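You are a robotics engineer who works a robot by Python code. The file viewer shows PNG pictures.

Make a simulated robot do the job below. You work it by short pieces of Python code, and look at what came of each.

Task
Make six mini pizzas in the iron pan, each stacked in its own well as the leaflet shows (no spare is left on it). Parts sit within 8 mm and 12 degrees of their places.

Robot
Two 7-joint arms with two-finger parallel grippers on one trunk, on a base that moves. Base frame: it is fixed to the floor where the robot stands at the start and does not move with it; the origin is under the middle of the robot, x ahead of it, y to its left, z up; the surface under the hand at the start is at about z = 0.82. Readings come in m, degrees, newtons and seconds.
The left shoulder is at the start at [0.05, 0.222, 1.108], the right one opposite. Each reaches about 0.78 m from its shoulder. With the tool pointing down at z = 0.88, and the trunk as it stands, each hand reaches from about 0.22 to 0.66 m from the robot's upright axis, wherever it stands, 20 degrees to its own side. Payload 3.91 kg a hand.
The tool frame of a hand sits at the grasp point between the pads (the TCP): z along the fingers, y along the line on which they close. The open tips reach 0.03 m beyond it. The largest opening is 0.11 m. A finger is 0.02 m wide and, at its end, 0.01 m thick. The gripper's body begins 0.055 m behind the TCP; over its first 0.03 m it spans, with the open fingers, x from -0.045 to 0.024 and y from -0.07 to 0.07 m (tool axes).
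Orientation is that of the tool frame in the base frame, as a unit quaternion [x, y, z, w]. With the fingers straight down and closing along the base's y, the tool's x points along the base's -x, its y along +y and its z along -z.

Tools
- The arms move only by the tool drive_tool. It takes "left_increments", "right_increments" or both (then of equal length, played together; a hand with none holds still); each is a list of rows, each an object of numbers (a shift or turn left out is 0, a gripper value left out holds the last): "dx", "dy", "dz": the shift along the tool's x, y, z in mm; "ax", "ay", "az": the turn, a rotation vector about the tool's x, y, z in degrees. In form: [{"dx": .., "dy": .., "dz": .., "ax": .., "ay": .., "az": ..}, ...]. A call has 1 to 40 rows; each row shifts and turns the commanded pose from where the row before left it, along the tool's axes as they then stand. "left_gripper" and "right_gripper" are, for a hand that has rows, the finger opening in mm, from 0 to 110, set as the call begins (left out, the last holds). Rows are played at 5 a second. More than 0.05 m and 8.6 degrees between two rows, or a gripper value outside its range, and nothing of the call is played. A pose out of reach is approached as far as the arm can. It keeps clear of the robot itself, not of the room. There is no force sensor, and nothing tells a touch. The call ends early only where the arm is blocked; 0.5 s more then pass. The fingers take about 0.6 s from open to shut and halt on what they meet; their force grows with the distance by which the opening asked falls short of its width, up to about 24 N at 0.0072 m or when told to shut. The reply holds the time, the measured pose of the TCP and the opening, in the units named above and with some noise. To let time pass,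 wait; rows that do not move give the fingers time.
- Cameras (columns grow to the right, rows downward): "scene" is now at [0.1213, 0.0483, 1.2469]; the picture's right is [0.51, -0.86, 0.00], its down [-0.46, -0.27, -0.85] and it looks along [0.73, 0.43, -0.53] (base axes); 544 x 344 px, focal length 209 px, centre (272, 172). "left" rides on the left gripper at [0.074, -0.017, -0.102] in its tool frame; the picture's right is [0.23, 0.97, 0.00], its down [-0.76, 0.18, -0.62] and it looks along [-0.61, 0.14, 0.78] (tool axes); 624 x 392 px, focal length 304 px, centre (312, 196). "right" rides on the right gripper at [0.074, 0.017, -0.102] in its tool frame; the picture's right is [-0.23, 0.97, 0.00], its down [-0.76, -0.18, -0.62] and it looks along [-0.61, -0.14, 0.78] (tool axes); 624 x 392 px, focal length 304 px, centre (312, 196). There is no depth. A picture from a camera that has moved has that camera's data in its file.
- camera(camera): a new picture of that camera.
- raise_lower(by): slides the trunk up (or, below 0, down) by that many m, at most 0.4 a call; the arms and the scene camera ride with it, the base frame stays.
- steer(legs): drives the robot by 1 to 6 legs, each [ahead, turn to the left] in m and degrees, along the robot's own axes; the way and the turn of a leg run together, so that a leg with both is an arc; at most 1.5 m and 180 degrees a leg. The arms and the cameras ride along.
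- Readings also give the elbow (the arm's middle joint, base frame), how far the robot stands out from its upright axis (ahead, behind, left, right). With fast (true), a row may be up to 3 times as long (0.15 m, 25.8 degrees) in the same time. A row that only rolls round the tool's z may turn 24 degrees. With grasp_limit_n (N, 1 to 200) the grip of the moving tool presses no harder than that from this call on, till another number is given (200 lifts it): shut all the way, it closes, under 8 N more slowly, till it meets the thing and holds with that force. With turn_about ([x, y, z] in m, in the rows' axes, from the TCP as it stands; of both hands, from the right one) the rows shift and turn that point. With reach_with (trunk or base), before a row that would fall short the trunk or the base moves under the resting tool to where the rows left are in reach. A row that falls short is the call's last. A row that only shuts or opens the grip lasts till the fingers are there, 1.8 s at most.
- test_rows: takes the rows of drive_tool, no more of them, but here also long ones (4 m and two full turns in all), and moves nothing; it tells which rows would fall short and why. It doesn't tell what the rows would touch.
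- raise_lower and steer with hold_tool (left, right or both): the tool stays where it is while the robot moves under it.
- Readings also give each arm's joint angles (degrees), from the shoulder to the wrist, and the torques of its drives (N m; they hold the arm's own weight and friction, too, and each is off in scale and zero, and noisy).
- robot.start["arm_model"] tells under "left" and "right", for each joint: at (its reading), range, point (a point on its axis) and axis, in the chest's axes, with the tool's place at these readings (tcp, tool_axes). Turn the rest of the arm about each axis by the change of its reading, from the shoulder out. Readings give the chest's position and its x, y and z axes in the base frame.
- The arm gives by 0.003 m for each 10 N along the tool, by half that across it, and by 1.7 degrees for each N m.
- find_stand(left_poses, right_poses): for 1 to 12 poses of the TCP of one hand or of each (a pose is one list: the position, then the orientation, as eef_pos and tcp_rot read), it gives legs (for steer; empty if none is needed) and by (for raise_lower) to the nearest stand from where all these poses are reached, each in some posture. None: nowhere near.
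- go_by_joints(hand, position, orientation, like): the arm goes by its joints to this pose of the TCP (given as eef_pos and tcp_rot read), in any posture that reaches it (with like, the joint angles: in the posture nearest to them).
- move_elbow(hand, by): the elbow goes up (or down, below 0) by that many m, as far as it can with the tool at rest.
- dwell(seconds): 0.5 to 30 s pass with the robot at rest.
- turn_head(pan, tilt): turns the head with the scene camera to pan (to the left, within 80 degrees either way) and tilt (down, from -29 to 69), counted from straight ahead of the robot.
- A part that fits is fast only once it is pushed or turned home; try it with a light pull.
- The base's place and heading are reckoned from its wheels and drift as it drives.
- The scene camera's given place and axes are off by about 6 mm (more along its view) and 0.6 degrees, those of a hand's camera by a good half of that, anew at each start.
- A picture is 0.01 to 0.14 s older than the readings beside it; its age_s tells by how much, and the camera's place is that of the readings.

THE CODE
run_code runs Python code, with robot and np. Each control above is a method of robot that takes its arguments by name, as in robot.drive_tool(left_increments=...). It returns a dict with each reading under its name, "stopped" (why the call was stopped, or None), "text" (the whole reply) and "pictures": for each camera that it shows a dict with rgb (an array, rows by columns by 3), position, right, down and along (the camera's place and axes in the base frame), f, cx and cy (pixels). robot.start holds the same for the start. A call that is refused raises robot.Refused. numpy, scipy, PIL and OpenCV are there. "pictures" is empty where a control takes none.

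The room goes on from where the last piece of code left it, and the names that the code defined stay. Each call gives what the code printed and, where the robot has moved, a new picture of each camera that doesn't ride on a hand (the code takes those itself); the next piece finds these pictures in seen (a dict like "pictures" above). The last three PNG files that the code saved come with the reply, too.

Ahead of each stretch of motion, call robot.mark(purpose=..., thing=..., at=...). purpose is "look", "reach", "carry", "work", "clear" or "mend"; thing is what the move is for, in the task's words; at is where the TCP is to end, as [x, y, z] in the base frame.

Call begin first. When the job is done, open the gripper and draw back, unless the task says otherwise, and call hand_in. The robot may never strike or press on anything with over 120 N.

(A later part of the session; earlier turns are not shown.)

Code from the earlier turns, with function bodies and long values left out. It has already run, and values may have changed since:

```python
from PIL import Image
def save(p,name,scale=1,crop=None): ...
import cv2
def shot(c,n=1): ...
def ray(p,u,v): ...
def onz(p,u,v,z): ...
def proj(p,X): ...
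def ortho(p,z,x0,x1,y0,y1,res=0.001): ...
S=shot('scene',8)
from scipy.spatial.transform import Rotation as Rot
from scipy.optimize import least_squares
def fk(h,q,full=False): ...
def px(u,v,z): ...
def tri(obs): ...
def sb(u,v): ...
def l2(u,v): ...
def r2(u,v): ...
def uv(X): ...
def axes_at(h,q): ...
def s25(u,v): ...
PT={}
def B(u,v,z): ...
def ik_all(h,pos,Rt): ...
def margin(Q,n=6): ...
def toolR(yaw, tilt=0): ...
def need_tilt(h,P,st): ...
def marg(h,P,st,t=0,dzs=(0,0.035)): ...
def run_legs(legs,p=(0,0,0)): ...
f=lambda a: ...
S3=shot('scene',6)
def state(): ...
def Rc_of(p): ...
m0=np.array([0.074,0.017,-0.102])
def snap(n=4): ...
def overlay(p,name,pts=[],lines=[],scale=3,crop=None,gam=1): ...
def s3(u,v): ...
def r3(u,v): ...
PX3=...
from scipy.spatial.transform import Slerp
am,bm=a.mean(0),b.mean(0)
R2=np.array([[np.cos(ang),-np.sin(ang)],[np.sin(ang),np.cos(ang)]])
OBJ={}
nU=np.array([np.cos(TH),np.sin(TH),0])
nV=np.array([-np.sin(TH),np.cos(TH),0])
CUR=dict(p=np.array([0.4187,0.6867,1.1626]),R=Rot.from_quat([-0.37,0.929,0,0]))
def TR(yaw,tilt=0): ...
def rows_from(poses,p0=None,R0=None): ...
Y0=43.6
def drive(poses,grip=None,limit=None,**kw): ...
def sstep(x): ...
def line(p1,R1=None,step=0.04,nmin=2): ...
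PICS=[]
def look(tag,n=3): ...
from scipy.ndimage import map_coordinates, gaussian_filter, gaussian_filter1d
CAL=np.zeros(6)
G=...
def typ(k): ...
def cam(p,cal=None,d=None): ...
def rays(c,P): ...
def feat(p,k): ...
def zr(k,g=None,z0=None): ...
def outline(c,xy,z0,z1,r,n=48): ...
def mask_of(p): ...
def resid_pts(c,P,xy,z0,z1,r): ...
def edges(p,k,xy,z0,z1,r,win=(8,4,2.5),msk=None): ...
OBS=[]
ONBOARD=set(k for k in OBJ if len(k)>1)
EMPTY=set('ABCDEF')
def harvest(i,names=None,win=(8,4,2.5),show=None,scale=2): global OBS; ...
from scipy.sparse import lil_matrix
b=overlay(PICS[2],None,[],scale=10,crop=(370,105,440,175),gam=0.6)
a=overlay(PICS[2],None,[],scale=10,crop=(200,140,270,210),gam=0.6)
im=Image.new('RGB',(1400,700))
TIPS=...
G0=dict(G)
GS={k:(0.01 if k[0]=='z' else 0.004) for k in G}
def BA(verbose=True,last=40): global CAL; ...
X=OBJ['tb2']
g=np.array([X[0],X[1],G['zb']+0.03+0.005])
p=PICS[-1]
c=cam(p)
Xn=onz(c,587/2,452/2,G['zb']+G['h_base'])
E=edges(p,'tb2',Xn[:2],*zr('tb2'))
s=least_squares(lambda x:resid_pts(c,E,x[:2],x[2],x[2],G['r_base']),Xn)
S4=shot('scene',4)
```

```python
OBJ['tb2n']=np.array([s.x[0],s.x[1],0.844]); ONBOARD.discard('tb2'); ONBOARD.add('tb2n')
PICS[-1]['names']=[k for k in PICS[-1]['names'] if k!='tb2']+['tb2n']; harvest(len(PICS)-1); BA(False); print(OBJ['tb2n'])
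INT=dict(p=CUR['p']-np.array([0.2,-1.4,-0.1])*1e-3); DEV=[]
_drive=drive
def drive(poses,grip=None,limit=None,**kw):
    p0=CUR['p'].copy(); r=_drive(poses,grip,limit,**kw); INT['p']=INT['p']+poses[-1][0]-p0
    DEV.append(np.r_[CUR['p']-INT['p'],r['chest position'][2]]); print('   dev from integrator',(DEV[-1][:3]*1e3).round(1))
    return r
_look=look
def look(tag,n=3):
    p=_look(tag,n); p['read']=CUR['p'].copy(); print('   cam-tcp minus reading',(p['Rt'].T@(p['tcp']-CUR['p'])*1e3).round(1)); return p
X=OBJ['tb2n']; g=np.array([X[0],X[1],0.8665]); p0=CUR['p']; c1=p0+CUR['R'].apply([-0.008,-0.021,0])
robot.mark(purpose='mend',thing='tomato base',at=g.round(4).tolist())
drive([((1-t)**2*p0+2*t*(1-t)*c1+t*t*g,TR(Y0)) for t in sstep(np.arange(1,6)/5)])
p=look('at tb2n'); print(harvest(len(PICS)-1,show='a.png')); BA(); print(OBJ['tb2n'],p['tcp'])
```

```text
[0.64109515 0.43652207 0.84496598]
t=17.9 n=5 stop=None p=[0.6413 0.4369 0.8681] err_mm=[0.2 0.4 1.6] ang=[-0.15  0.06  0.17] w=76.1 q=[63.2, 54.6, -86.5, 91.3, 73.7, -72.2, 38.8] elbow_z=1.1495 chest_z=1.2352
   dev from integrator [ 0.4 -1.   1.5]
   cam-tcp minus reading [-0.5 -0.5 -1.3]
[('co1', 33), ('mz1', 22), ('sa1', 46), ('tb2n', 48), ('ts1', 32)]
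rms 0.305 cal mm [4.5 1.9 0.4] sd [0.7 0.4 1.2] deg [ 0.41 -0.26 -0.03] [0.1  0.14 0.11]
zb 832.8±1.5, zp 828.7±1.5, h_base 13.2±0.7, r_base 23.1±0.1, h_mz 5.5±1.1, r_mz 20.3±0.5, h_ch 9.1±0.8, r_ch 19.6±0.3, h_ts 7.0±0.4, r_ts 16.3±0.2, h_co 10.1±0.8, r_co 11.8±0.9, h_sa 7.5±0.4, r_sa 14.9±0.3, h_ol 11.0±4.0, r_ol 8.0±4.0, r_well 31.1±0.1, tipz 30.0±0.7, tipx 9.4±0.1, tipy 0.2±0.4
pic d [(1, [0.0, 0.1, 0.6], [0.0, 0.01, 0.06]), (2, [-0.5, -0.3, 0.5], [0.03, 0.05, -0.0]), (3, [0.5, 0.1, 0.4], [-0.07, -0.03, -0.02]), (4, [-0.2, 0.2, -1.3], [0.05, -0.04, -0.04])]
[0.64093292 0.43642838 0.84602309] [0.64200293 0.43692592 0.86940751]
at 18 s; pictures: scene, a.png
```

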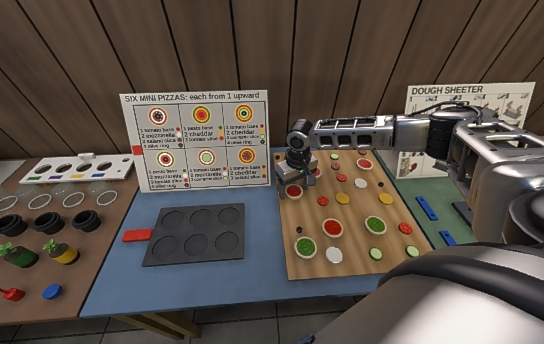

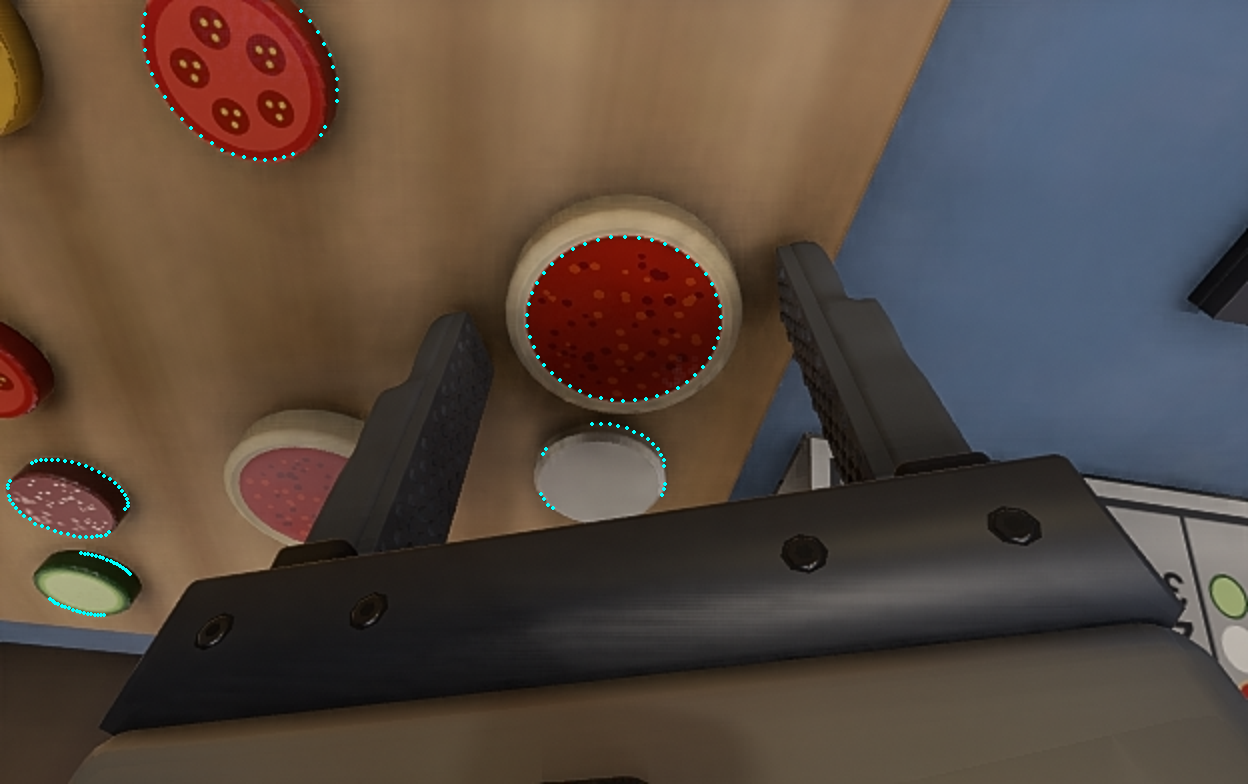

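```python
def travel(p1,R1,ztop=None,via=None,step=0.047,lift=3,hold=1.0):
    p0,R0=CUR['p'],CUR['R']; ztop=max(p1[2],p0[2]) if ztop is None else ztop
    tt=np.linspace(0,1,200)[:,None]
    C=p0[:2]*(1-tt)+p1[:2]*tt if via is None else (1-tt)**2*p0[:2]+2*tt*(1-tt)*np.asarray(via)[:2]+tt**2*p1[:2]
    Ls=np.r_[0,np.cumsum(np.linalg.norm(np.diff(C,axis=0),axis=1))]; sl=Slerp([0,1],Rot.concatenate([R0,R1]))
    for n in range(lift+1,41):
        t=np.arange(1,n+1.); x=np.linspace(0,1,400); ra=min(0.5,3.0/(n-hold)); v=np.minimum(1,np.minimum(x,1-x)/ra); sv=np.cumsum(v); sv/=sv[-1]
        s=np.interp(np.clip((t-hold)/(n-hold),0,1),x,sv)
        z=p0[2]+(ztop-p0[2])*np.sin(np.pi/2*np.clip(t/lift,0,1))**1.3+(p1[2]-ztop)*sstep((t-(n-3))/3)
        P=np.c_[np.interp(s*Ls[-1],Ls,C[:,0]),np.interp(s*Ls[-1],Ls,C[:,1]),z]; P[-1]=p1
        ds=np.diff(np.r_[0,s]).max()*np.degrees((R0.inv()*R1).magnitude())
        if np.linalg.norm(np.diff(np.vstack([p0,P]),axis=0),axis=1).max()<=step and ds<=8.3: break
    return [(P[i],sl(min(1,s[i]))) for i in range(n)]
# clearance of the hand from the leaflet wedge and the wall
HP=[[x,y,z] for x in np.linspace(-.045,.024,5) for y in np.linspace(-.07,.07,9) for z in(-.055,-.085,-.12)]
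HP+=[[.05*np.cos(a),.05*np.sin(a),z] for a in np.arange(0,6.28,.4) for z in(-.14,-.19,-.23)]
HP+=[[x,y,z] for x in(.055,.10) for y in(-.008,.042) for z in(-.08,-.125)]
HP+=[[x,y,z] for x in(-.012,.012) for y in(-.05,0,.05) for z in(.03,0,-.03)]
HP=np.array(HP)
def clear(poses):
    m=9;mw=9
    for p,R in poses:
        X=p+R.apply(HP); u=X@nU; v=X@nV; z=X[:,2]
        df=((0.797+(z-0.82)*0.42)-u)*0.92; ds=np.maximum(0.258-v,v-0.70); dt=z-1.11
        D=np.c_[df,ds,dt]; d=np.where(D.max(1)>0,np.linalg.norm(np.maximum(D,0),axis=1),D.max(1)); m=min(m,d.min()); mw=min(mw,(0.985-u).min())
    return round(m,3),round(mw,3)
X,e=tri([(S4,120.5,95.5),(S,150+112/12,82+68/12)]) if 0 else (None,None)
for u in [0.88,0.9,0.92,0.94]:
    d=ray(S4,266.5,92); o=S4['position']; t=(u-o@nU)/(d@nU); d2=ray(S4,120.5,95.5); t2=(u-o@nU)/(d2@nU); print(uv(o+t*d).round(3),uv(o+t2*d2).round(3))
def close(thing,limit=10):
    return drive([(CUR['p'],CUR['R'])],grip=0,limit=limit)
X=OBJ['tb2n']
robot.mark(purpose='reach',thing='tomato base',at=CUR['p'].round(4).tolist())
close('tomato base'); ONBOARD.discard('tb2n'); p=look('held tb2'); save(p,'a.png',2)
```

```text
[0.88  0.266 1.103] [0.88  0.632 1.108]
[0.9   0.265 1.093] [0.9   0.645 1.099]
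[0.92  0.264 1.084] [0.92  0.657 1.09 ]
[0.94  0.262 1.075] [0.94  0.67  1.081]
t=19.2 n=1 stop=None p=[0.6415 0.4368 0.8677] err_mm=[ 0.2 -0.1 -0.4] ang=[0. 0. 0.] w=56.5 q=[63.1, 54.6, -86.5, 91.3, 73.7, -72.1, 38.7] elbow_z=1.1495 chest_z=1.2352
   dev from integrator [ 0.6 -1.1  1.1]
   cam-tcp minus reading [-0.5 -0.4 -1.3]
at 19 s; pictures: scene, a.png
```

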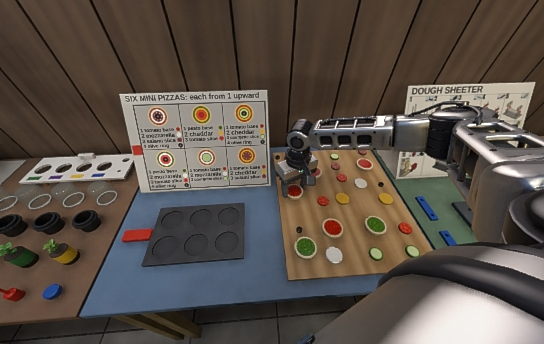

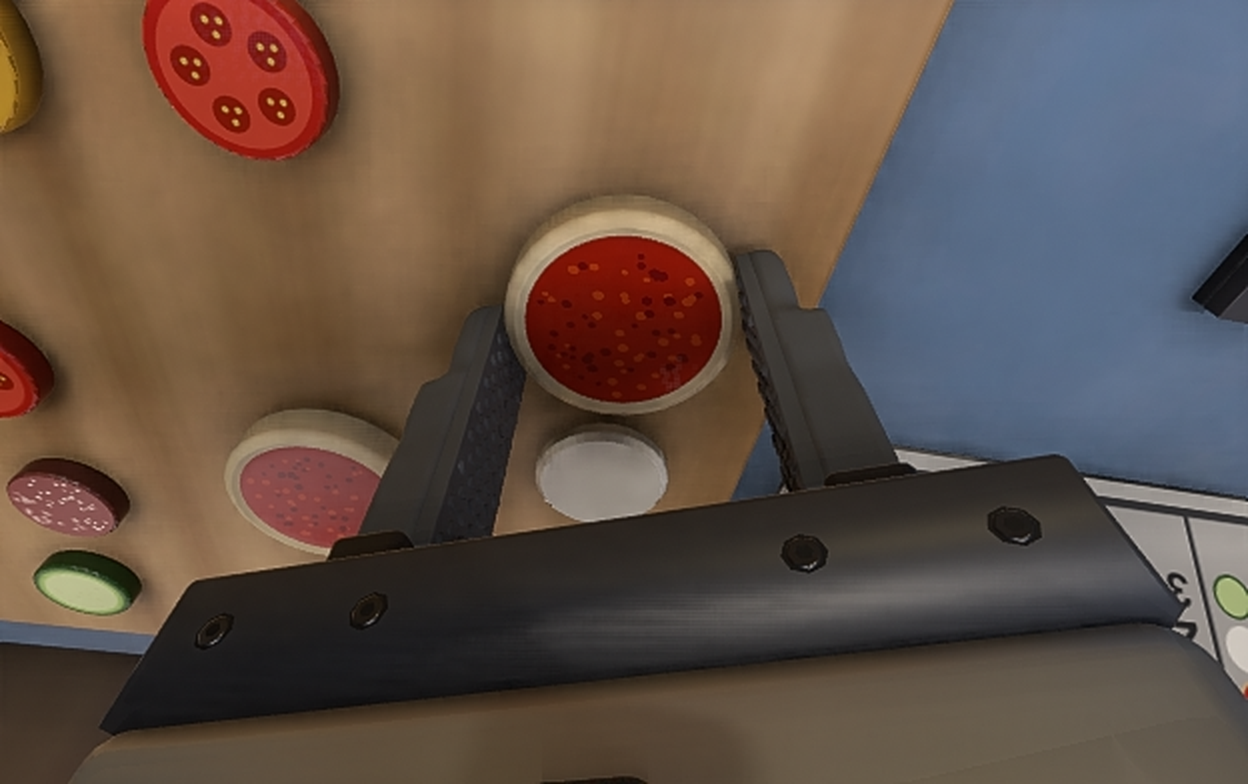

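```python
dl=np.array([-0.0005,-0.0004,-0.0012]); m0=m0+dl; CAL[:3]-=dl
for p in PICS: p['tcp']=np.asarray(p['position'])-p['Rt']@m0
G.update(r_co=.016,h_co=.007); G0.update(r_co=.016); GS.update(r_co=0.001)
for i in range(5): harvest(i,win=(4,2.5))
BA()
def held(p,k,ztop_tool=None):
    """centre of the held part's top in the tool frame"""
    c=cam(p,d=np.zeros(6)); z0,z1,r=zr(k); h=z1-z0
    top=p['tcp']+p['Rt']@HELD['top']; E=edges(p,k,top[:2],top[2]-h,top[2],r,win=(6,4,2.5),msk=np.zeros((392,624),np.uint8))
    if E is None: return None,None
    s=least_squares(lambda x:np.r_[resid_pts(c,E,x[:2],x[2]-h,x[2],r),(x[2]-top[2])/0.001],top,loss='cauchy',f_scale=0.7)
    return s.x,E
p=PICS[-1]
HELD=dict(name='tb2n',top=p['Rt'].T@(np.r_[OBJ['tb2n'][:2],zr('tb2n')[1]]-p['tcp'])); print(HELD)
X,E=held(p,'tb2n'); print(p['Rt'].T@(X-p['tcp'])); HELD['top']=p['Rt'].T@(X-p['tcp'])
W=OBJ['A']; hov=np.array([W[0],W[1],0.905])
robot.mark(purpose='carry',thing='tomato base',at=[round(W[0],4),round(W[1],4),0.859])
P=travel(hov,TR(Y0),ztop=0.915,via=B(0.68,0.3,0)); print(clear(P),len(P))
drive(P); p=look('hov A'); print(harvest(len(PICS)-1,names=list('BCDEF'),show='a.png')); BA()
X,E=held(p,'tb2n'); print(p['Rt'].T@(X-p['tcp']))
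```

```text
rms 0.273 cal mm [5.  2.3 1.4] sd [0.7 0.4 1.2] deg [ 0.4  -0.24 -0.04] [0.1  0.14 0.11]
zb 831.6±1.5, zp 827.7±1.5, h_base 13.3±0.7, r_base 23.1±0.1, h_mz 5.4±1.1, r_mz 20.3±0.5, h_ch 9.2±0.8, r_ch 19.6±0.3, h_ts 7.0±0.4, r_ts 16.3±0.2, h_co 7.2±0.4, r_co 15.0±0.3, h_sa 7.5±0.4, r_sa 14.9±0.3, h_ol 11.0±4.0, r_ol 8.0±4.0, r_well 31.1±0.1, tipz 29.9±0.7, tipx 9.5±0.1, tipy 0.2±0.4
pic d [(1, [0.0, 0.1, 0.7], [0.0, 0.0, 0.06]), (2, [-0.5, -0.3, 0.5], [0.02, 0.04, -0.01]), (3, [0.5, 0.1, 0.4], [-0.07, -0.0, -0.05]), (4, [-0.2, 0.2, -1.4], [0.05, -0.05, -0.0])]
{'name': 'tb2n', 'top': array([0.00120883, 0.00053906, 0.02281285])}
[1.55023682e-03 8.89568227e-05 2.09001119e-02]
(np.float64(0.065), np.float64(0.163)) 12
t=22.0 n=12 stop=None p=[0.4537 0.7565 0.9022] err_mm=[-1.4  2.  -2.8] ang=[-0.15  0.06  0.17] w=56.5 q=[71.4, -13.7, -84.2, 33.0, 71.6, -80.4, 47.3] elbow_z=1.1444 chest_z=1.2347
   dev from integrator [-0.8  0.9 -1.7]
   cam-tcp minus reading [-0.5 -1.7  1.4]
[('B', 48), ('C', 30)]
rms 0.278 cal mm [5.1 2.6 1.5] sd [0.7 0.3 1.2] deg [ 0.47 -0.28  0.02] [0.09 0.12 0.09]
zb 831.9±1.5, zp 827.5±1.3, h_base 13.2±0.7, r_base 23.1±0.1, h_mz 5.4±1.1, r_mz 20.3±0.5, h_ch 9.2±0.8, r_ch 19.5±0.3, h_ts 7.0±0.4, r_ts 16.3±0.2, h_co 7.2±0.4, r_co 15.0±0.3, h_sa 7.5±0.4, r_sa 14.9±0.3, h_ol 11.0±4.0, r_ol 8.0±4.0, r_well 31.0±0.1, tipz 29.9±0.7, tipx 9.5±0.1, tipy 0.2±0.4
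pic d [(2, [-0.5, -0.3, 0.4], [0.01, 0.03, -0.01]), (3, [0.6, 0.1, 0.4], [-0.07, 0.01, -0.06]), (4, [-0.2, 0.1, -1.3], [0.05, -0.05, -0.01]), (6, [-0.2, 0.1, 0.3], [-0.01, -0.04, -0.0])]
[0.00153707 0.00015403 0.02086782]
at 22 s; pictures: scene, a.png
```

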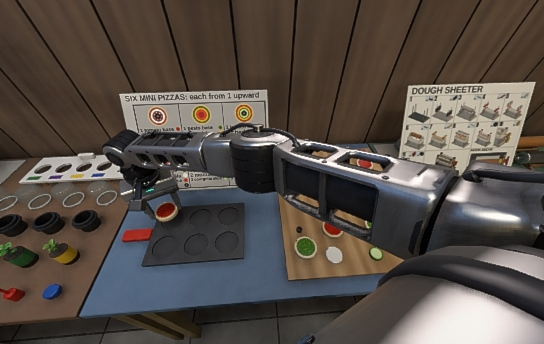

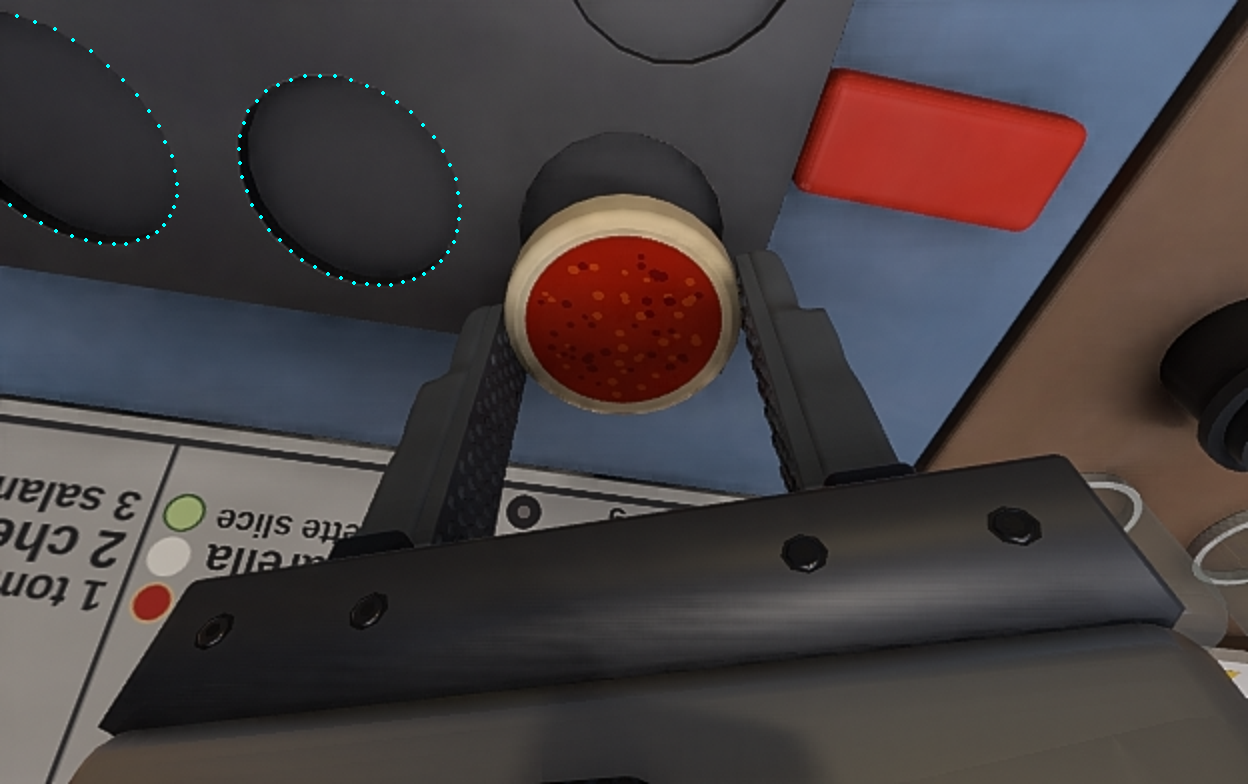

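```python
_mask_of=mask_of
def mask_of(p):
    m=_mask_of(p)
    if p.get('held') is not None:
        top,r,h=p['held']; a=np.linspace(0,6.28,32); C=p['tcp']+p['Rt']@top
        X=np.vstack([C+np.c_[(r+.002)*np.cos(a),(r+.002)*np.sin(a),0*a+dz] for dz in(0.001,-h-0.001)])
        cv2.fillConvexPoly(m,cv2.convexHull(proj(cam(p),X).astype(np.int32)),1)
    return m
p['held']=(HELD['top'],0.0285,0.014); print(harvest(len(PICS)-1,names=list('ABCDEF'))); BA()
def floor_depth(p,k):
    c=cam(p); W=OBJ[k]; d=W[:2]-c['position'][:2]; a0=np.arctan2(d[1],d[0]); lum=p['rgb'].mean(2); out=[]
    for a in a0+np.linspace(-.6,.6,15):
        dz=np.arange(0.003,-0.009,-0.0001); X=np.c_[np.full(len(dz),W[0]+.0308*np.cos(a)),np.full(len(dz),W[1]+.0308*np.sin(a)),G['zp']+dz]
        P=proj(c,X); pr=map_coordinates(lum,[P[:,1]-.5,P[:,0]-.5],order=1); g=gaussian_filter1d(pr,3,order=1); out.append(dz[g.argmin()]-dz[g.argmax()])
    return np.median(out),np.std(out)
print(floor_depth(p,'B'),floor_depth(p,'C'),floor_depth(PICS[2],'C'),floor_depth(PICS[1],'A'))
for k in 'ABCDEF': print(k,OBJ[k].round(4),uv(OBJ[k]).round(4))
print('true tcp',p['tcp']+p['d'][:3],'reading',CUR['p'])
```

```text
[('A', 22), ('B', 48), ('C', 30)]
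rms 0.279 cal mm [5.  2.6 1.4] sd [0.7 0.3 1.2] deg [ 0.47 -0.28  0.02] [0.09 0.12 0.09]
zb 831.9±1.5, zp 827.5±1.3, h_base 13.2±0.7, r_base 23.1±0.1, h_mz 5.4±1.1, r_mz 20.3±0.5, h_ch 9.2±0.8, r_ch 19.5±0.3, h_ts 7.0±0.4, r_ts 16.3±0.2, h_co 7.2±0.4, r_co 15.0±0.3, h_sa 7.5±0.4, r_sa 14.9±0.3, h_ol 11.0±4.0, r_ol 8.0±4.0, r_well 31.0±0.1, tipz 29.9±0.7, tipx 9.5±0.1, tipy 0.2±0.4
pic d [(2, [-0.5, -0.3, 0.4], [0.01, 0.03, -0.01]), (3, [0.6, 0.1, 0.4], [-0.07, 0.01, -0.06]), (4, [-0.1, 0.1, -1.3], [0.05, -0.05, -0.0]), (6, [-0.2, 0.1, 0.4], [-0.0, -0.03, -0.02])]
(np.float64(0.00539999999999999), np.float64(0.003015780717050446)) (np.float64(0.0), np.float64(0.002323350071675712)) (np.float64(0.0052999999999999905), np.float64(0.001652741829674419)) (np.float64(0.005099999999999992), np.float64(0.00034615346628659075))
A [0.4555 0.7544 0.8275] [0.6878 0.5509 0.8275]
B [0.4827 0.6791 0.8275] [0.6874 0.4709 0.8275]
C [0.51   0.6036 0.8275] [0.687  0.3906 0.8275]
D [0.3804 0.727  0.8275] [0.6079 0.5512 0.8275]
E [0.4077 0.6518 0.8275] [0.6075 0.4712 0.8275]
F [0.435  0.5765 0.8275] [0.6072 0.391  0.8275]
true tcp [0.45499857 0.75563894 0.90119453] reading [0.4537 0.7565 0.9022]
at 22 s; pictures: none, as the robot has not moved
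```

```python
def sync(p): CUR['p']=p['tcp']+p.get('d',np.zeros(6))[:3]
sync(p); R=TR(Y0); off=R.apply(HELD['top']); g=np.array([OBJ['A'][0]-off[0],OBJ['A'][1]-off[1],0.8588])
def down(g,R,n=4):
    p0,R0=CUR['p'],CUR['R']; sl=Slerp([0,1],Rot.concatenate([R0,R])); t=np.arange(1,n+1)/n
    sz=np.sin(np.pi/2*t)**1.5; sx=np.minimum(1,t*n/(n-2.0)) if n>2 else t
    return [(np.r_[p0[:2]+(g[:2]-p0[:2])*a,p0[2]+(g[2]-p0[2])*b],sl(a)) for a,b in zip(sx,sz)]
drive(down(g,R)); p=look('in A'); p['held']=(HELD['top'],0.0285,0.014)
print(harvest(len(PICS)-1,names=list('ABCDEF'),show='a.png')); BA(False)
X,E=held(p,'tb2n'); print(p['Rt'].T@(X-p['tcp']), 'base centre minus well',(X+p['d'][:3]-OBJ['A'])*1e3)
```

```text
t=23.1 n=4 stop=None p=[0.4553 0.7552 0.8612] err_mm=[-1.4 -0.2  2.4] ang=[ 0.09 -0.21 -0.34] w=56.5 q=[67.8, -19.4, -84.3, 19.8, 70.1, -74.7, 40.2] elbow_z=1.1333 chest_z=1.2348
   dev from integrator [-0.9 -0.1 -0.3]
   cam-tcp minus reading [-1.   0.4  1.8]
[('B', 48)]
[0.00157904 0.00016958 0.02074675] base centre minus well [-0.61267675 -0.08166004 12.48770647]
at 23 s; pictures: scene, a.png
```

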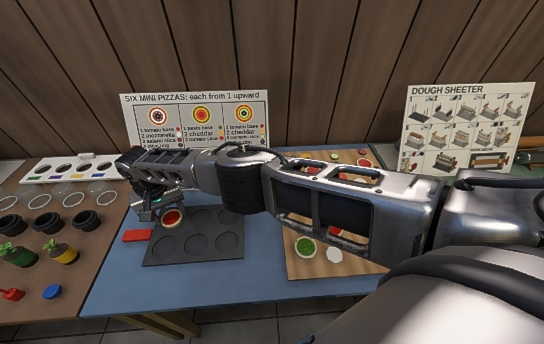

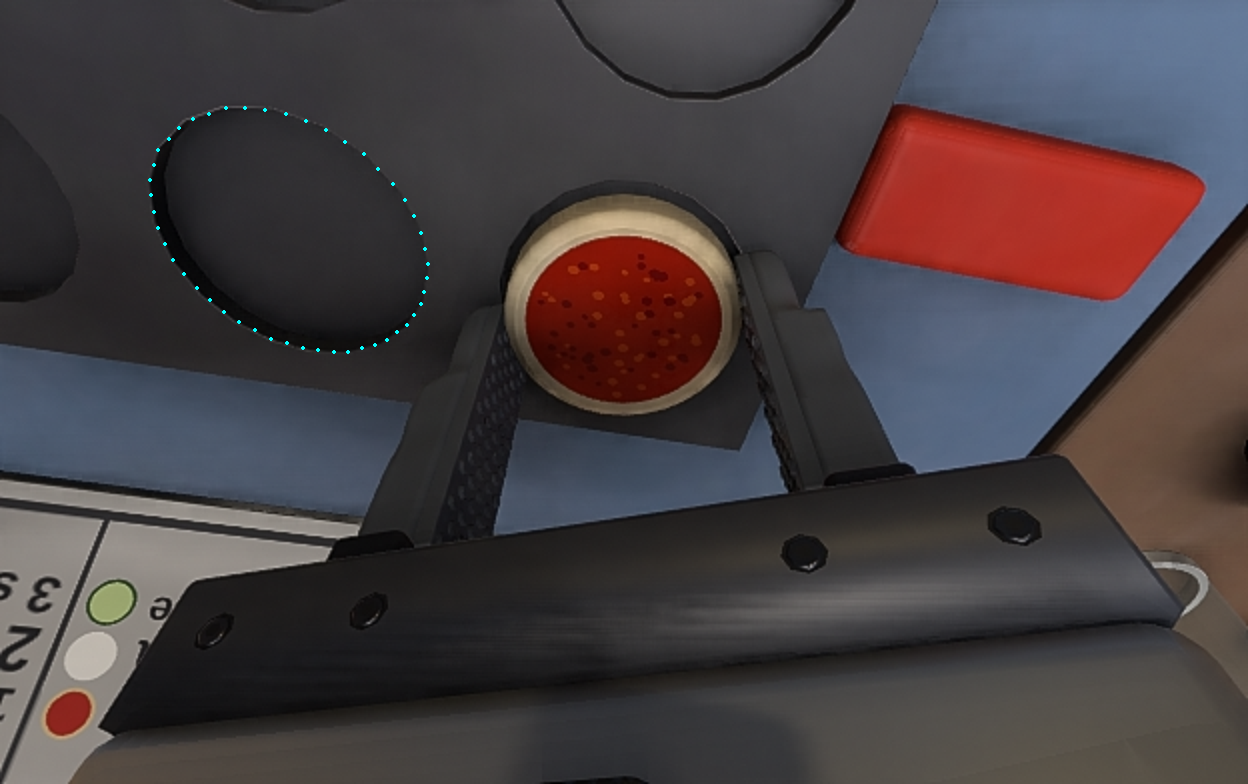

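```python
RAD=dict(base=.0285,mz=.021,ch=.020,ts=.0165,co=.0155,sa=.0155,ol=.008)
def fclear(xy,yaw,w,others):
    R=toolR(yaw)[:2,:2]; m=9
    for C,r in others:
        q=np.abs(R.T@(C[:2]-xy[:2])); dx=max(q[0]-.0105,0); dy=max(q[1]-(w/2+.011),0)
        m=min(m,np.hypot(dx,dy)-r)
    return m
def best_yaw(k,w,y0=None,need=0.010):
    y0=Y0 if y0 is None else y0; oth=[(OBJ[j],RAD[typ(j)]) for j in ONBOARD if j!=k]
    c=[(min(fclear(OBJ[k],y,w,oth),need)-abs(y-y0)*2e-5,y) for y in y0+np.arange(-45,46,5)]
    y=max(c)[1]; return y,fclear(OBJ[k],y,w,oth)
STACK={k:[] for k in 'ABCDEF'}; TOP={}
def release(thing,w,well):
    robot.mark(purpose='clear',thing=thing,at=CUR['p'].round(4).tolist())
    drive([(CUR['p'],CUR['R'])],grip=w); EMPTY.discard(well); STACK[well].append(HELD['name'])
release('tomato base',72,'A'); p=look('rel A'); harvest(len(PICS)-1); BA(False)
X,E=held(p,'tb2n'); print('settled',p['Rt'].T@(X-p['tcp']),(X+p['d'][:3]-OBJ['A'])*1e3); TOP['A']=X+p['d'][:3]; save(p,'a.png',2)
for k in ['pb1','pb2','tb3','tb1','tb4']: print(k,best_yaw(k,0.072))
```

```text
t=23.7 n=1 stop=None p=[0.4579 0.7548 0.8607] err_mm=[ 2.6 -0.4 -0.5] ang=[0.32 0.13 0.51] w=71.7 q=[68.0, -20.0, -84.2, 18.4, 70.2, -74.9, 40.0] elbow_z=1.1323 chest_z=1.2348
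   dev from integrator [ 1.7 -0.5 -0.8]
   cam-tcp minus reading [ 0.3 -0.7 -0.1]
settled [0.00220914 0.00214301 0.02251944] [-0.17128512 -0.40085082 11.07103602]
pb1 (np.float64(43.6), np.float64(0.016839654447239814))
pb2 (np.float64(43.6), np.float64(0.02366805500773555))
tb3 (np.float64(43.6), np.float64(0.019194463030153024))
tb1 (np.float64(43.6), np.float64(0.016410715713992653))
tb4 (np.float64(43.6), np.float64(0.027643516096686922))
at 24 s; pictures: scene, a.png
```

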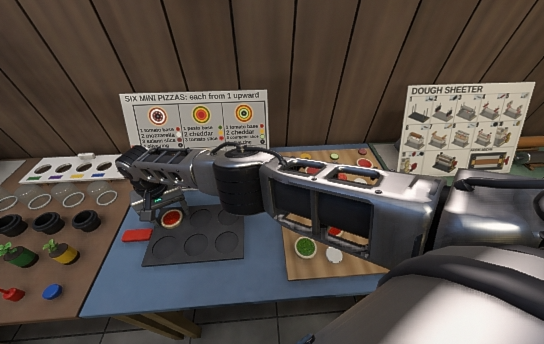

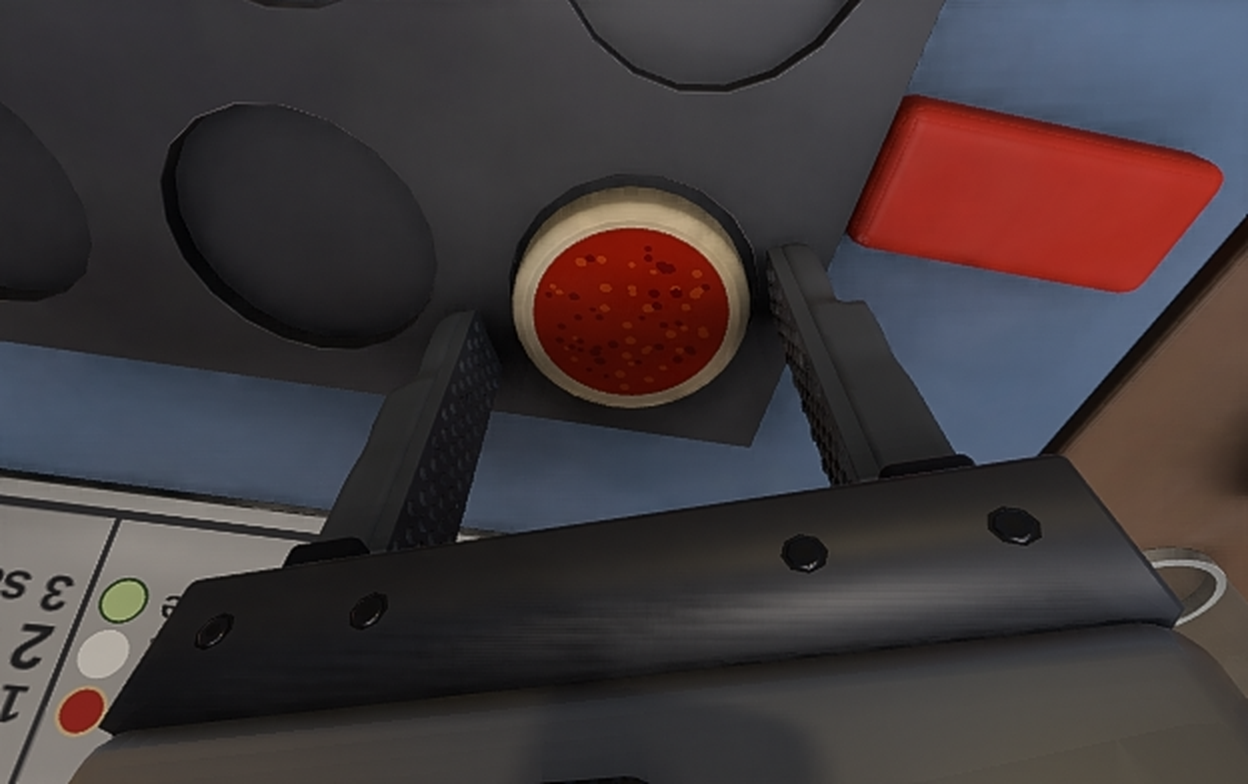

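```python
def locate(p,k,xy,z0=None,win=(8,4,2.5),d=None):
    zz=zr(k,z0=z0); E=edges(p,k,np.asarray(xy)[:2],*zz,win=win)
    if E is None: return None,None,None
    c=cam(p,d=d); s=least_squares(lambda x:resid_pts(c,E,x,*zz),np.asarray(xy)[:2],loss='cauchy',f_scale=0.7)
    return s.x,E,float(np.sqrt(np.mean(s.fun**2)))
NAME=dict(tb='tomato base',pb='pesto base',mz='mozzarella',ch='cheddar',ts='tomato slice',co='courgette slice',sa='salami slice',ol='olive ring')
class Halt(Exception): pass
def chk(P):
    c=clear(P); t=robot.test_rows(right_increments=rows_from(P))['text']
    if c[0]<0.012 or c[1]<0.012 or 'every row' not in t: raise Halt(f'{c} {t}')
def gpose(xy,ztip,R):
    # TCP so that the tips' centre is over xy with the lowest corner at ztip
    zt=R.apply([0,0,0.03]); low=abs(R.apply([0.01,0,0])[2])
    return np.array([xy[0]-zt[0],xy[1]-zt[1],ztip+low-zt[2]])
def approach(k,R,w,gap,hover=0.04,ztop=0.915,via=None):
    g=gpose(OBJ[k],G['zb']+gap,R); hov=g+[0,0,hover]
    P=travel(hov,R,ztop=max(ztop,hov[2]),via=via); chk(P+[(g,R)])
    robot.mark(purpose='reach',thing=NAME[k[:2]],at=g.round(4).tolist())
    drive(P,grip=w); p=look('hov '+k); xy,E,rms=locate(p,k,OBJ[k])
    if xy is None or rms>0.9 or np.linalg.norm(xy-OBJ[k][:2])>0.012: save(p,'a.png',2); raise Halt(f'{k} not seen at its place {xy} {rms}')
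    OBJ[k][:2]=xy; harvest(len(PICS)-1); BA(False,last=30); sync(p); print('   ',k,OBJ[k].round(4),'zb',round(G['zb'],4))
def descend(k,R,gap):
    g=gpose(OBJ[k],G['zb']+gap,R); drive(down(g,R)); p=look('at '+k); xy,E,rms=locate(p,k,OBJ[k])
    if xy is None or rms>0.9 or np.linalg.norm(xy-OBJ[k][:2])>0.004: save(p,'a.png',2); raise Halt(f'{k} not between the fingers {xy} {rms}')
    harvest(len(PICS)-1); BA(False,last=30); sync(p)
    top=p['Rt'].T@(np.r_[OBJ[k][:2],zr(k)[1]]-CUR['p']); tipz=(CUR['p']+p['Rt']@[0,0,0.03])[2]
    print('    top in tool mm',(top*1e3).round(1),'tip centre over board mm',round((tipz-G['zb'])*1e3,1))
    if abs(top[1])>0.004: save(p,'a.png',2); raise Halt('off centre')
    HELD.clear(); HELD.update(name=k,top=top*[1,0,1],zgrasp=CUR['p'][2])
def grip(k,limit=10):
    close(k,limit); ONBOARD.discard(k)
    if abs(CUR['w']-2*RAD[typ(k)])>0.005: p=look('bad'); save(p,'a.png',2); raise Halt('width')
def carry(well,R,hov_z=0.905,ztop=0.915,via=None,zend=0.86):
    k=HELD['name']; off=R.apply(HELD['top']); W=OBJ[well]; hov=np.array([W[0]-off[0],W[1]-off[1],hov_z])
    P=travel(hov,R,ztop=max(ztop,hov_z),via=via); chk(P+[(np.r_[hov[:2],zend],R)])
    robot.mark(purpose='carry',thing=NAME[k[:2]],at=[round(hov[0],4),round(hov[1],4),round(zend,4)])
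    drive(P); p=look('hov '+well); p['held']=(HELD['top'],RAD[typ(k)],0.015 if typ(k)=='base' else 0.008)
    X,E=held(p,k)
    if X is None or abs(CUR['w']-2*RAD[typ(k)])>0.005: save(p,'a.png',2); raise Halt('not held')
    t=p['Rt'].T@(X-p['tcp']); print('    held top',(t*1e3).round(1)); HELD['top']=t
    harvest(len(PICS)-1); BA(False,last=30); sync(p); return p
def set_base(well,R):
    off=R.apply(HELD['top']); W=OBJ[well]
    z=max(G['zp']+0.0118-off[2],G['zp']+0.031); g=np.array([W[0]-off[0],W[1]-off[1],z])
    drive(down(g,R)); p=look('in '+well); p['held']=(HELD['top'],0.0285,0.015); harvest(len(PICS)-1); BA(False,last=30)
    X,E=held(p,HELD['name']); e=X+p.get('d',np.zeros(6))[:3]-OBJ[well]; print('    base top minus well',(e*1e3).round(1))
    if np.linalg.norm(e[:2])>0.0025 or e[2]>0.0155: save(p,'a.png',2); raise Halt('base off the well')
def let_go(well,w,name='b.png'):
    k=HELD['name']; release(NAME[k[:2]],w,well); p=look('rel '+well); harvest(len(PICS)-1); BA(False,last=30)
    X,E=held(p,k); save(p,name,1.5)
    if X is None: raise Halt('not seen after release')
    TOP[well]=X+p.get('d',np.zeros(6))[:3]; print('    settled top minus well',((TOP[well]-OBJ[well])*1e3).round(1))
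R=TR(Y0)
approach('pb1',R,72,0.0055); descend('pb1',R,0.0055); save(PICS[-1],'a.png',1.5); grip('pb1')
carry('D',R); set_base('D',R); let_go('D',72)
```

```text
t=26.7 n=13 stop=None p=[0.4693 0.3772 0.9061] err_mm=[ 1.7  0.4 -1.2] ang=[-0.3   0.13 -0.45] w=72.4 q=[61.0, 65.3, -92.9, 133.9, 60.7, -77.8, 71.5] elbow_z=1.1668 chest_z=1.2371
   dev from integrator [ 3.4 -0.2 -2. ]
   cam-tcp minus reading [ 0.5 -0.3  0.2]
    pb1 [0.469  0.3724 0.8446] zb 0.831
t=27.9 n=4 stop=None p=[0.4678 0.3742 0.8675] err_mm=[-1.2  1.8  1. ] ang=[-0.02 -0.26  0.17] w=72.4 q=[56.0, 63.3, -95.4, 129.6, 53.9, -73.5, 72.3] elbow_z=1.1488 chest_z=1.2371
   dev from integrator [ 2.1  0.9 -1. ]
   cam-tcp minus reading [-0.1 -1.   0.8]
    top in tool mm [ 1.2 -0.6 22.1] tip centre over board mm 6.1
t=29.0 n=1 stop=None p=[0.4678 0.3737 0.8675] err_mm=[-1.3  0.1  0.8] ang=[ 0.57  0.11 -0.11] w=57.0 q=[56.0, 63.1, -95.4, 129.6, 54.0, -74.0, 72.4] elbow_z=1.1485 chest_z=1.2371
   dev from integrator [ 2.1  0.4 -1. ]
t=31.9 n=12 stop=None p=[0.3826 0.7272 0.9073] err_mm=[ 1.5 -1.   2.3] ang=[-0.43 -0.17  0.17] w=57.0 q=[69.4, -7.2, -86.8, 59.3, 69.6, -84.1, 66.7] elbow_z=1.1322 chest_z=1.2336
   dev from integrator [ 3.5 -0.6  1.3]
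   cam-tcp minus reading [-1.3  0.2  0.3]
    held top [ 0.3  0.  21.7]
t=33.1 n=4 stop=None p=[0.3803 0.7274 0.8594] err_mm=[-0.1 -0.1 -1.4] ang=[0.06 0.15 0.06] w=57.0 q=[64.8, -9.9, -88.7, 52.4, 66.7, -79.6, 64.0] elbow_z=1.1124 chest_z=1.2337
   dev from integrator [ 4.1  0.1 -1. ]
   cam-tcp minus reading [ 1.3  0.7 -0.4]
    base top minus well [-1.  -0.2 11. ]
t=33.8 n=1 stop=None p=[0.3807 0.7275 0.8594] err_mm=[0.4 0.1 0. ] ang=[-0.06 -0.15  0.  ] w=72.3 q=[64.8, -9.8, -88.7, 52.5, 66.7, -79.5, 64.0] elbow_z=1.1124 chest_z=1.2336
   dev from integrator [ 4.5  0.2 -1. ]
   cam-tcp minus reading [ 1.3  0.8 -0.5]
    settled top minus well [-1.3 -0.4 10.2]
at 34 s; pictures: scene, a.png, b.png
```

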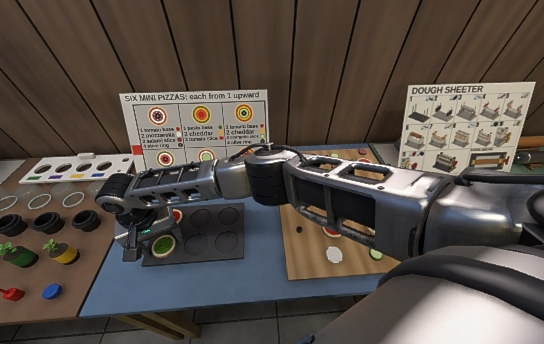

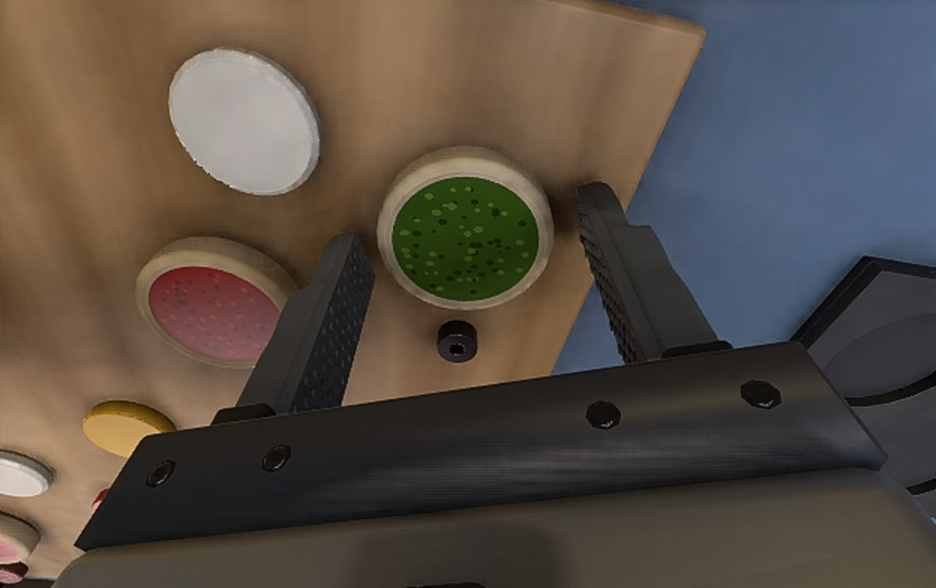

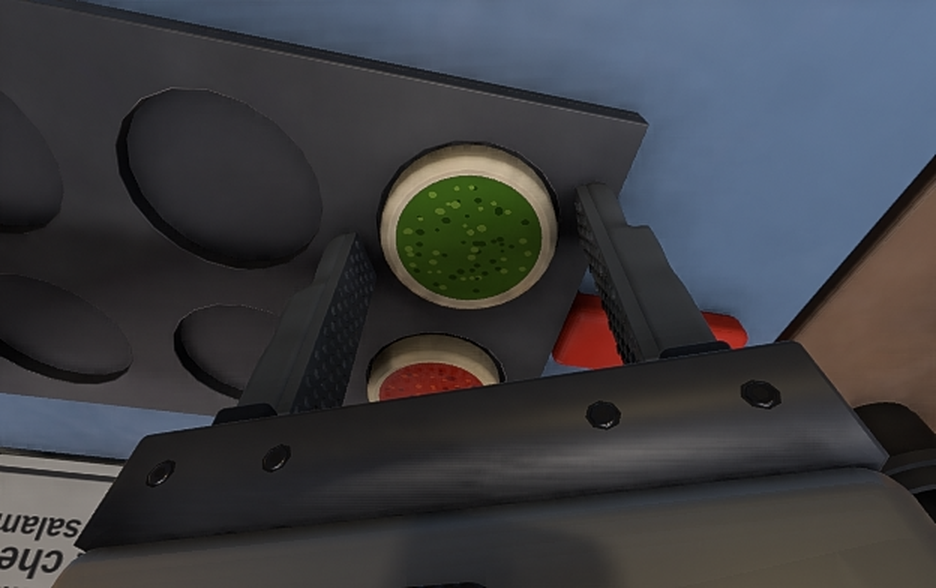

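```python
def do_base(k,well,via_in=None,via_out=None,R=None):
    R=TR(Y0) if R is None else R
    approach(k,R,72,0.0055,via=via_in); descend(k,R,0.0055); save(PICS[-1],'a.png',1.5); grip(k)
    carry(well,R,via=via_out); set_base(well,R); let_go(well,72)
do_base('pb2','B')
```

```text
t=37.3 n=16 stop=None p=[0.5793 0.2032 0.9074] err_mm=[ 0.6 -1.3  1.4] ang=[-0.04  0.11  0.06] w=72.1 q=[55.6, 102.0, -91.3, 124.7, 74.3, -57.6, 27.1] elbow_z=1.2552 chest_z=1.2336
   dev from integrator [ 5.1 -1.2  0.4]
   cam-tcp minus reading [-0.1 -0.4 -1.4]
Traceback (most recent call last):
  File "code29", line 6, in <module>
    do_base('pb2','B')
    ~~~~~~~^^^^^^^^^^^
  File "code29", line 4, in do_base
    approach(k,R,72,0.0055,via=via_in); descend(k,R,0.0055); save(PICS[-1],'a.png',1.5); grip(k)
    ~~~~~~~~^^^^^^^^^^^^^^^^^^^^^^^^^^
  File "code28", line 21, in approach
    if xy is None or rms>0.9 or np.linalg.norm(xy-OBJ[k][:2])>0.012: save(p,'a.png',2); raise Halt(f'{k} not seen at its place {xy} {rms}')
                                                                                        ^^^^^^^^^^^^^^^^^^^^^^^^^^^^^^^^^^^^^^^^^^^^^^^^^^^
Halt: pb2 not seen at its place None None
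at 37 s; pictures: scene, a.png
```

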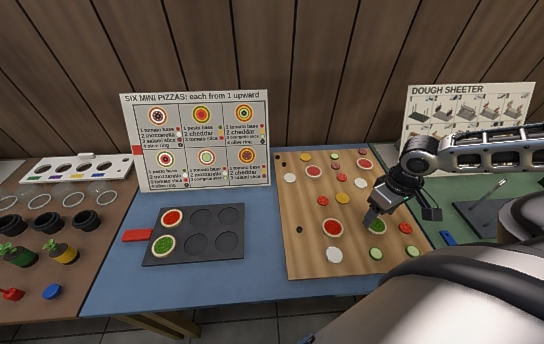

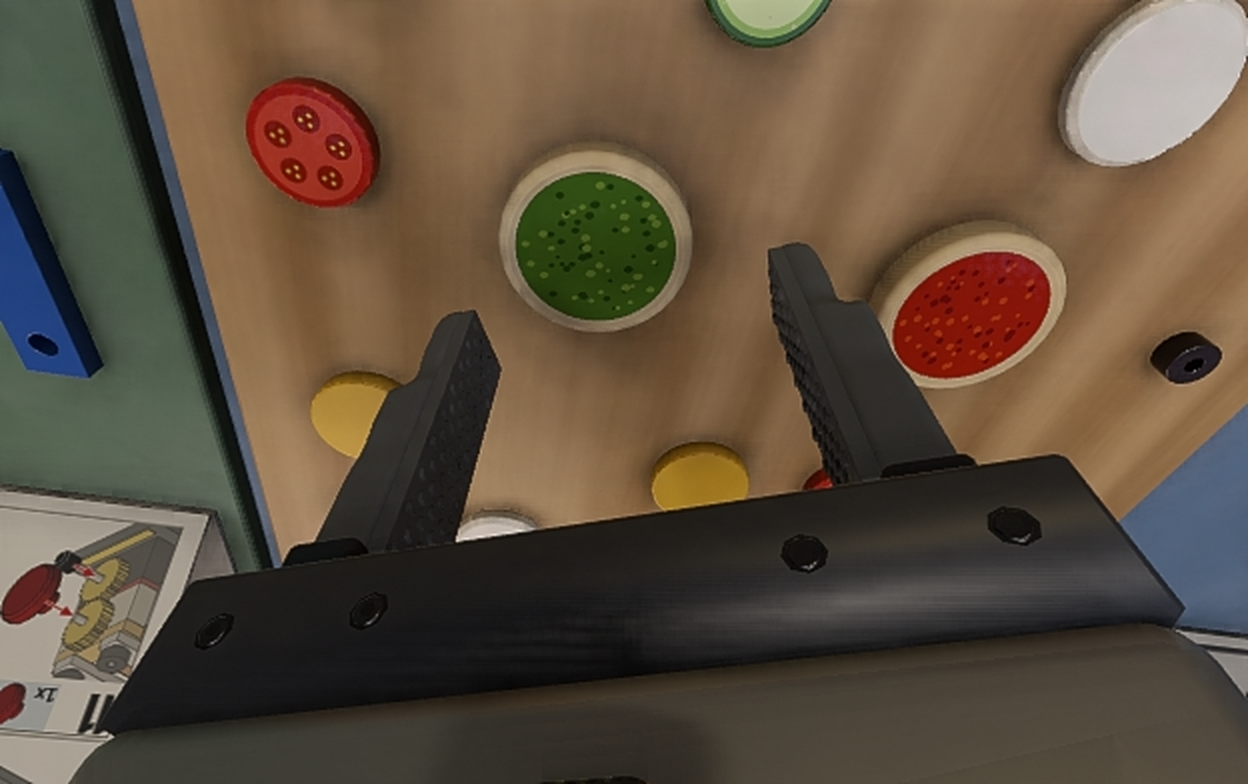

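```python
p=PICS[-1]
SC0={k:onz(S3,PX3[k][0]/2.5,PX3[k][1]/2.5,0.845 if k[:2] in('tb','pb') else 0.838) for k in PX3}
for k in PT:
    if k not in SC0: q=R2@(PT[k][:2]-am)+bm; t=np.radians(18); SC0[k]=np.array([q[0]*np.cos(t)-q[1]*np.sin(t),q[0]*np.sin(t)+q[1]*np.cos(t),0.838])
def remap():
    cnt={}
    for i,k,E in OBS: cnt[k]=cnt.get(k,0)+len(E)
    kn=[k for k in SC0 if cnt.get(k,0)>=60 or k in GOOD]
    A=np.array([[1,*(SC0[k][:2]-[.65,.3])] for k in kn]); D=np.array([OBJ[k][:2]-SC0[k][:2] for k in kn])
    sol=np.linalg.solve(A.T@A+np.diag([0,1e-3,1e-3]),A.T@D)
    print({k:(d*1e3).round(1).tolist() for k,d in zip(kn,D)})
    for k in SC0:
        if k not in kn: OBJ[k][:2]=SC0[k][:2]+np.r_[1,SC0[k][:2]-[.65,.3]]@sol
GOOD=set()
for k in ['pb2','ts3','tb3','mz2','ol3']:
    xy,E,rms=locate(p,k,OBJ[k][:2]+[.004,-.004],win=(16,8,4,2.5)); print(k,xy,rms,None if E is None else len(E))
    if xy is not None and rms<0.9: OBJ[k][:2]=xy; GOOD.add(k)
remap()
for i in range(len(PICS)):
    if PICS[i]['tag'].startswith(('hov pb','at pb')): print(harvest(i,win=(5,2.5),show='a.png' if i==len(PICS)-1 else None))
BA(); remap(); sync(p)
_locate=locate
def locate(p,k,xy,z0=None,win=(14,7,4,2.5),d=None):
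    r=_locate(p,k,xy,z0,(6,4,2.5),d)
    return r if r[0] is not None and r[2]<0.7 and len(r[1])>30 else _locate(p,k,xy,z0,win,d)
```

```text
pb2 [0.58413966 0.19560109] 0.30628275679005185 48
ts3 [0.60026182 0.11390731] 0.21566613510448124 44
tb3 [0.54401526 0.30958253] 0.18093041360907672 33
mz2 [0.47263467 0.30109765] 0.2922909738952996 32
ol3 [0.51846682 0.39651157] 0.1884741829964487 48
{'ol3': [3.6, -5.4], 'mz1': [5.5, -4.2], 'mz2': [3.4, -4.5], 'ch2': [2.7, -6.9], 'tb2': [4.6, -4.6], 'tb3': [4.3, -5.2], 'pb1': [1.1, -4.5], 'pb2': [5.4, -8.9], 'ts1': [2.6, -5.1], 'ts2': [5.3, -6.3], 'ts3': [4.1, -9.8], 'sa1': [7.4, -7.1], 'co1': [11.8, -9.4]}
[('F', 39), ('ch2', 43), ('mz2', 45), ('mz3', 35), ('ol3', 48), ('pb1', 48), ('tb3', 38), ('tb4', 26)]
[('ch2', 28), ('mz2', 42), ('mz3', 21), ('ol3', 48), ('pb1', 48), ('tb3', 31)]
[('ch2', 23), ('mz2', 33), ('ol3', 48), ('pb2', 48), ('tb3', 33), ('ts3', 47)]
rms 0.294 cal mm [5.3 2.4 1.6] sd [0.6 0.2 1.2] deg [ 0.44 -0.39 -0.08] [0.05 0.07 0.06]
zb 830.6±1.3, zp 827.2±1.2, h_base 13.5±0.2, r_base 23.3±0.1, h_mz 5.7±0.3, r_mz 20.5±0.1, h_ch 8.2±0.4, r_ch 20.0±0.2, h_ts 7.1±0.3, r_ts 16.4±0.1, h_co 7.3±0.4, r_co 15.1±0.3, h_sa 7.6±0.4, r_sa 15.0±0.3, h_ol 8.2±0.4, r_ol 8.3±0.2, r_well 31.0±0.0, tipz 29.9±0.7, tipx 9.5±0.1, tipy 0.2±0.4
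pic d [(11, [-0.4, -0.3, -0.6], [0.0, 0.07, -0.05]), (12, [0.2, 0.2, 0.2], [-0.02, 0.01, 0.04]), (13, [0.4, 0.1, 0.2], [0.04, -0.01, -0.0]), (14, [-0.5, 0.2, -0.5], [0.05, 0.04, 0.14])]
{'ol3': [2.2, -5.5], 'mz1': [5.6, -4.2], 'mz2': [2.8, -5.3], 'ch2': [3.1, -7.0], 'tb2': [5.1, -4.6], 'tb3': [3.5, -4.8], 'pb1': [1.4, -4.4], 'pb2': [4.9, -8.6], 'ts1': [2.9, -5.1], 'ts2': [5.7, -6.3], 'ts3': [3.5, -9.3], 'sa1': [7.8, -7.0], 'co1': [12.2, -9.3]}
at 37 s; pictures: a.png
```

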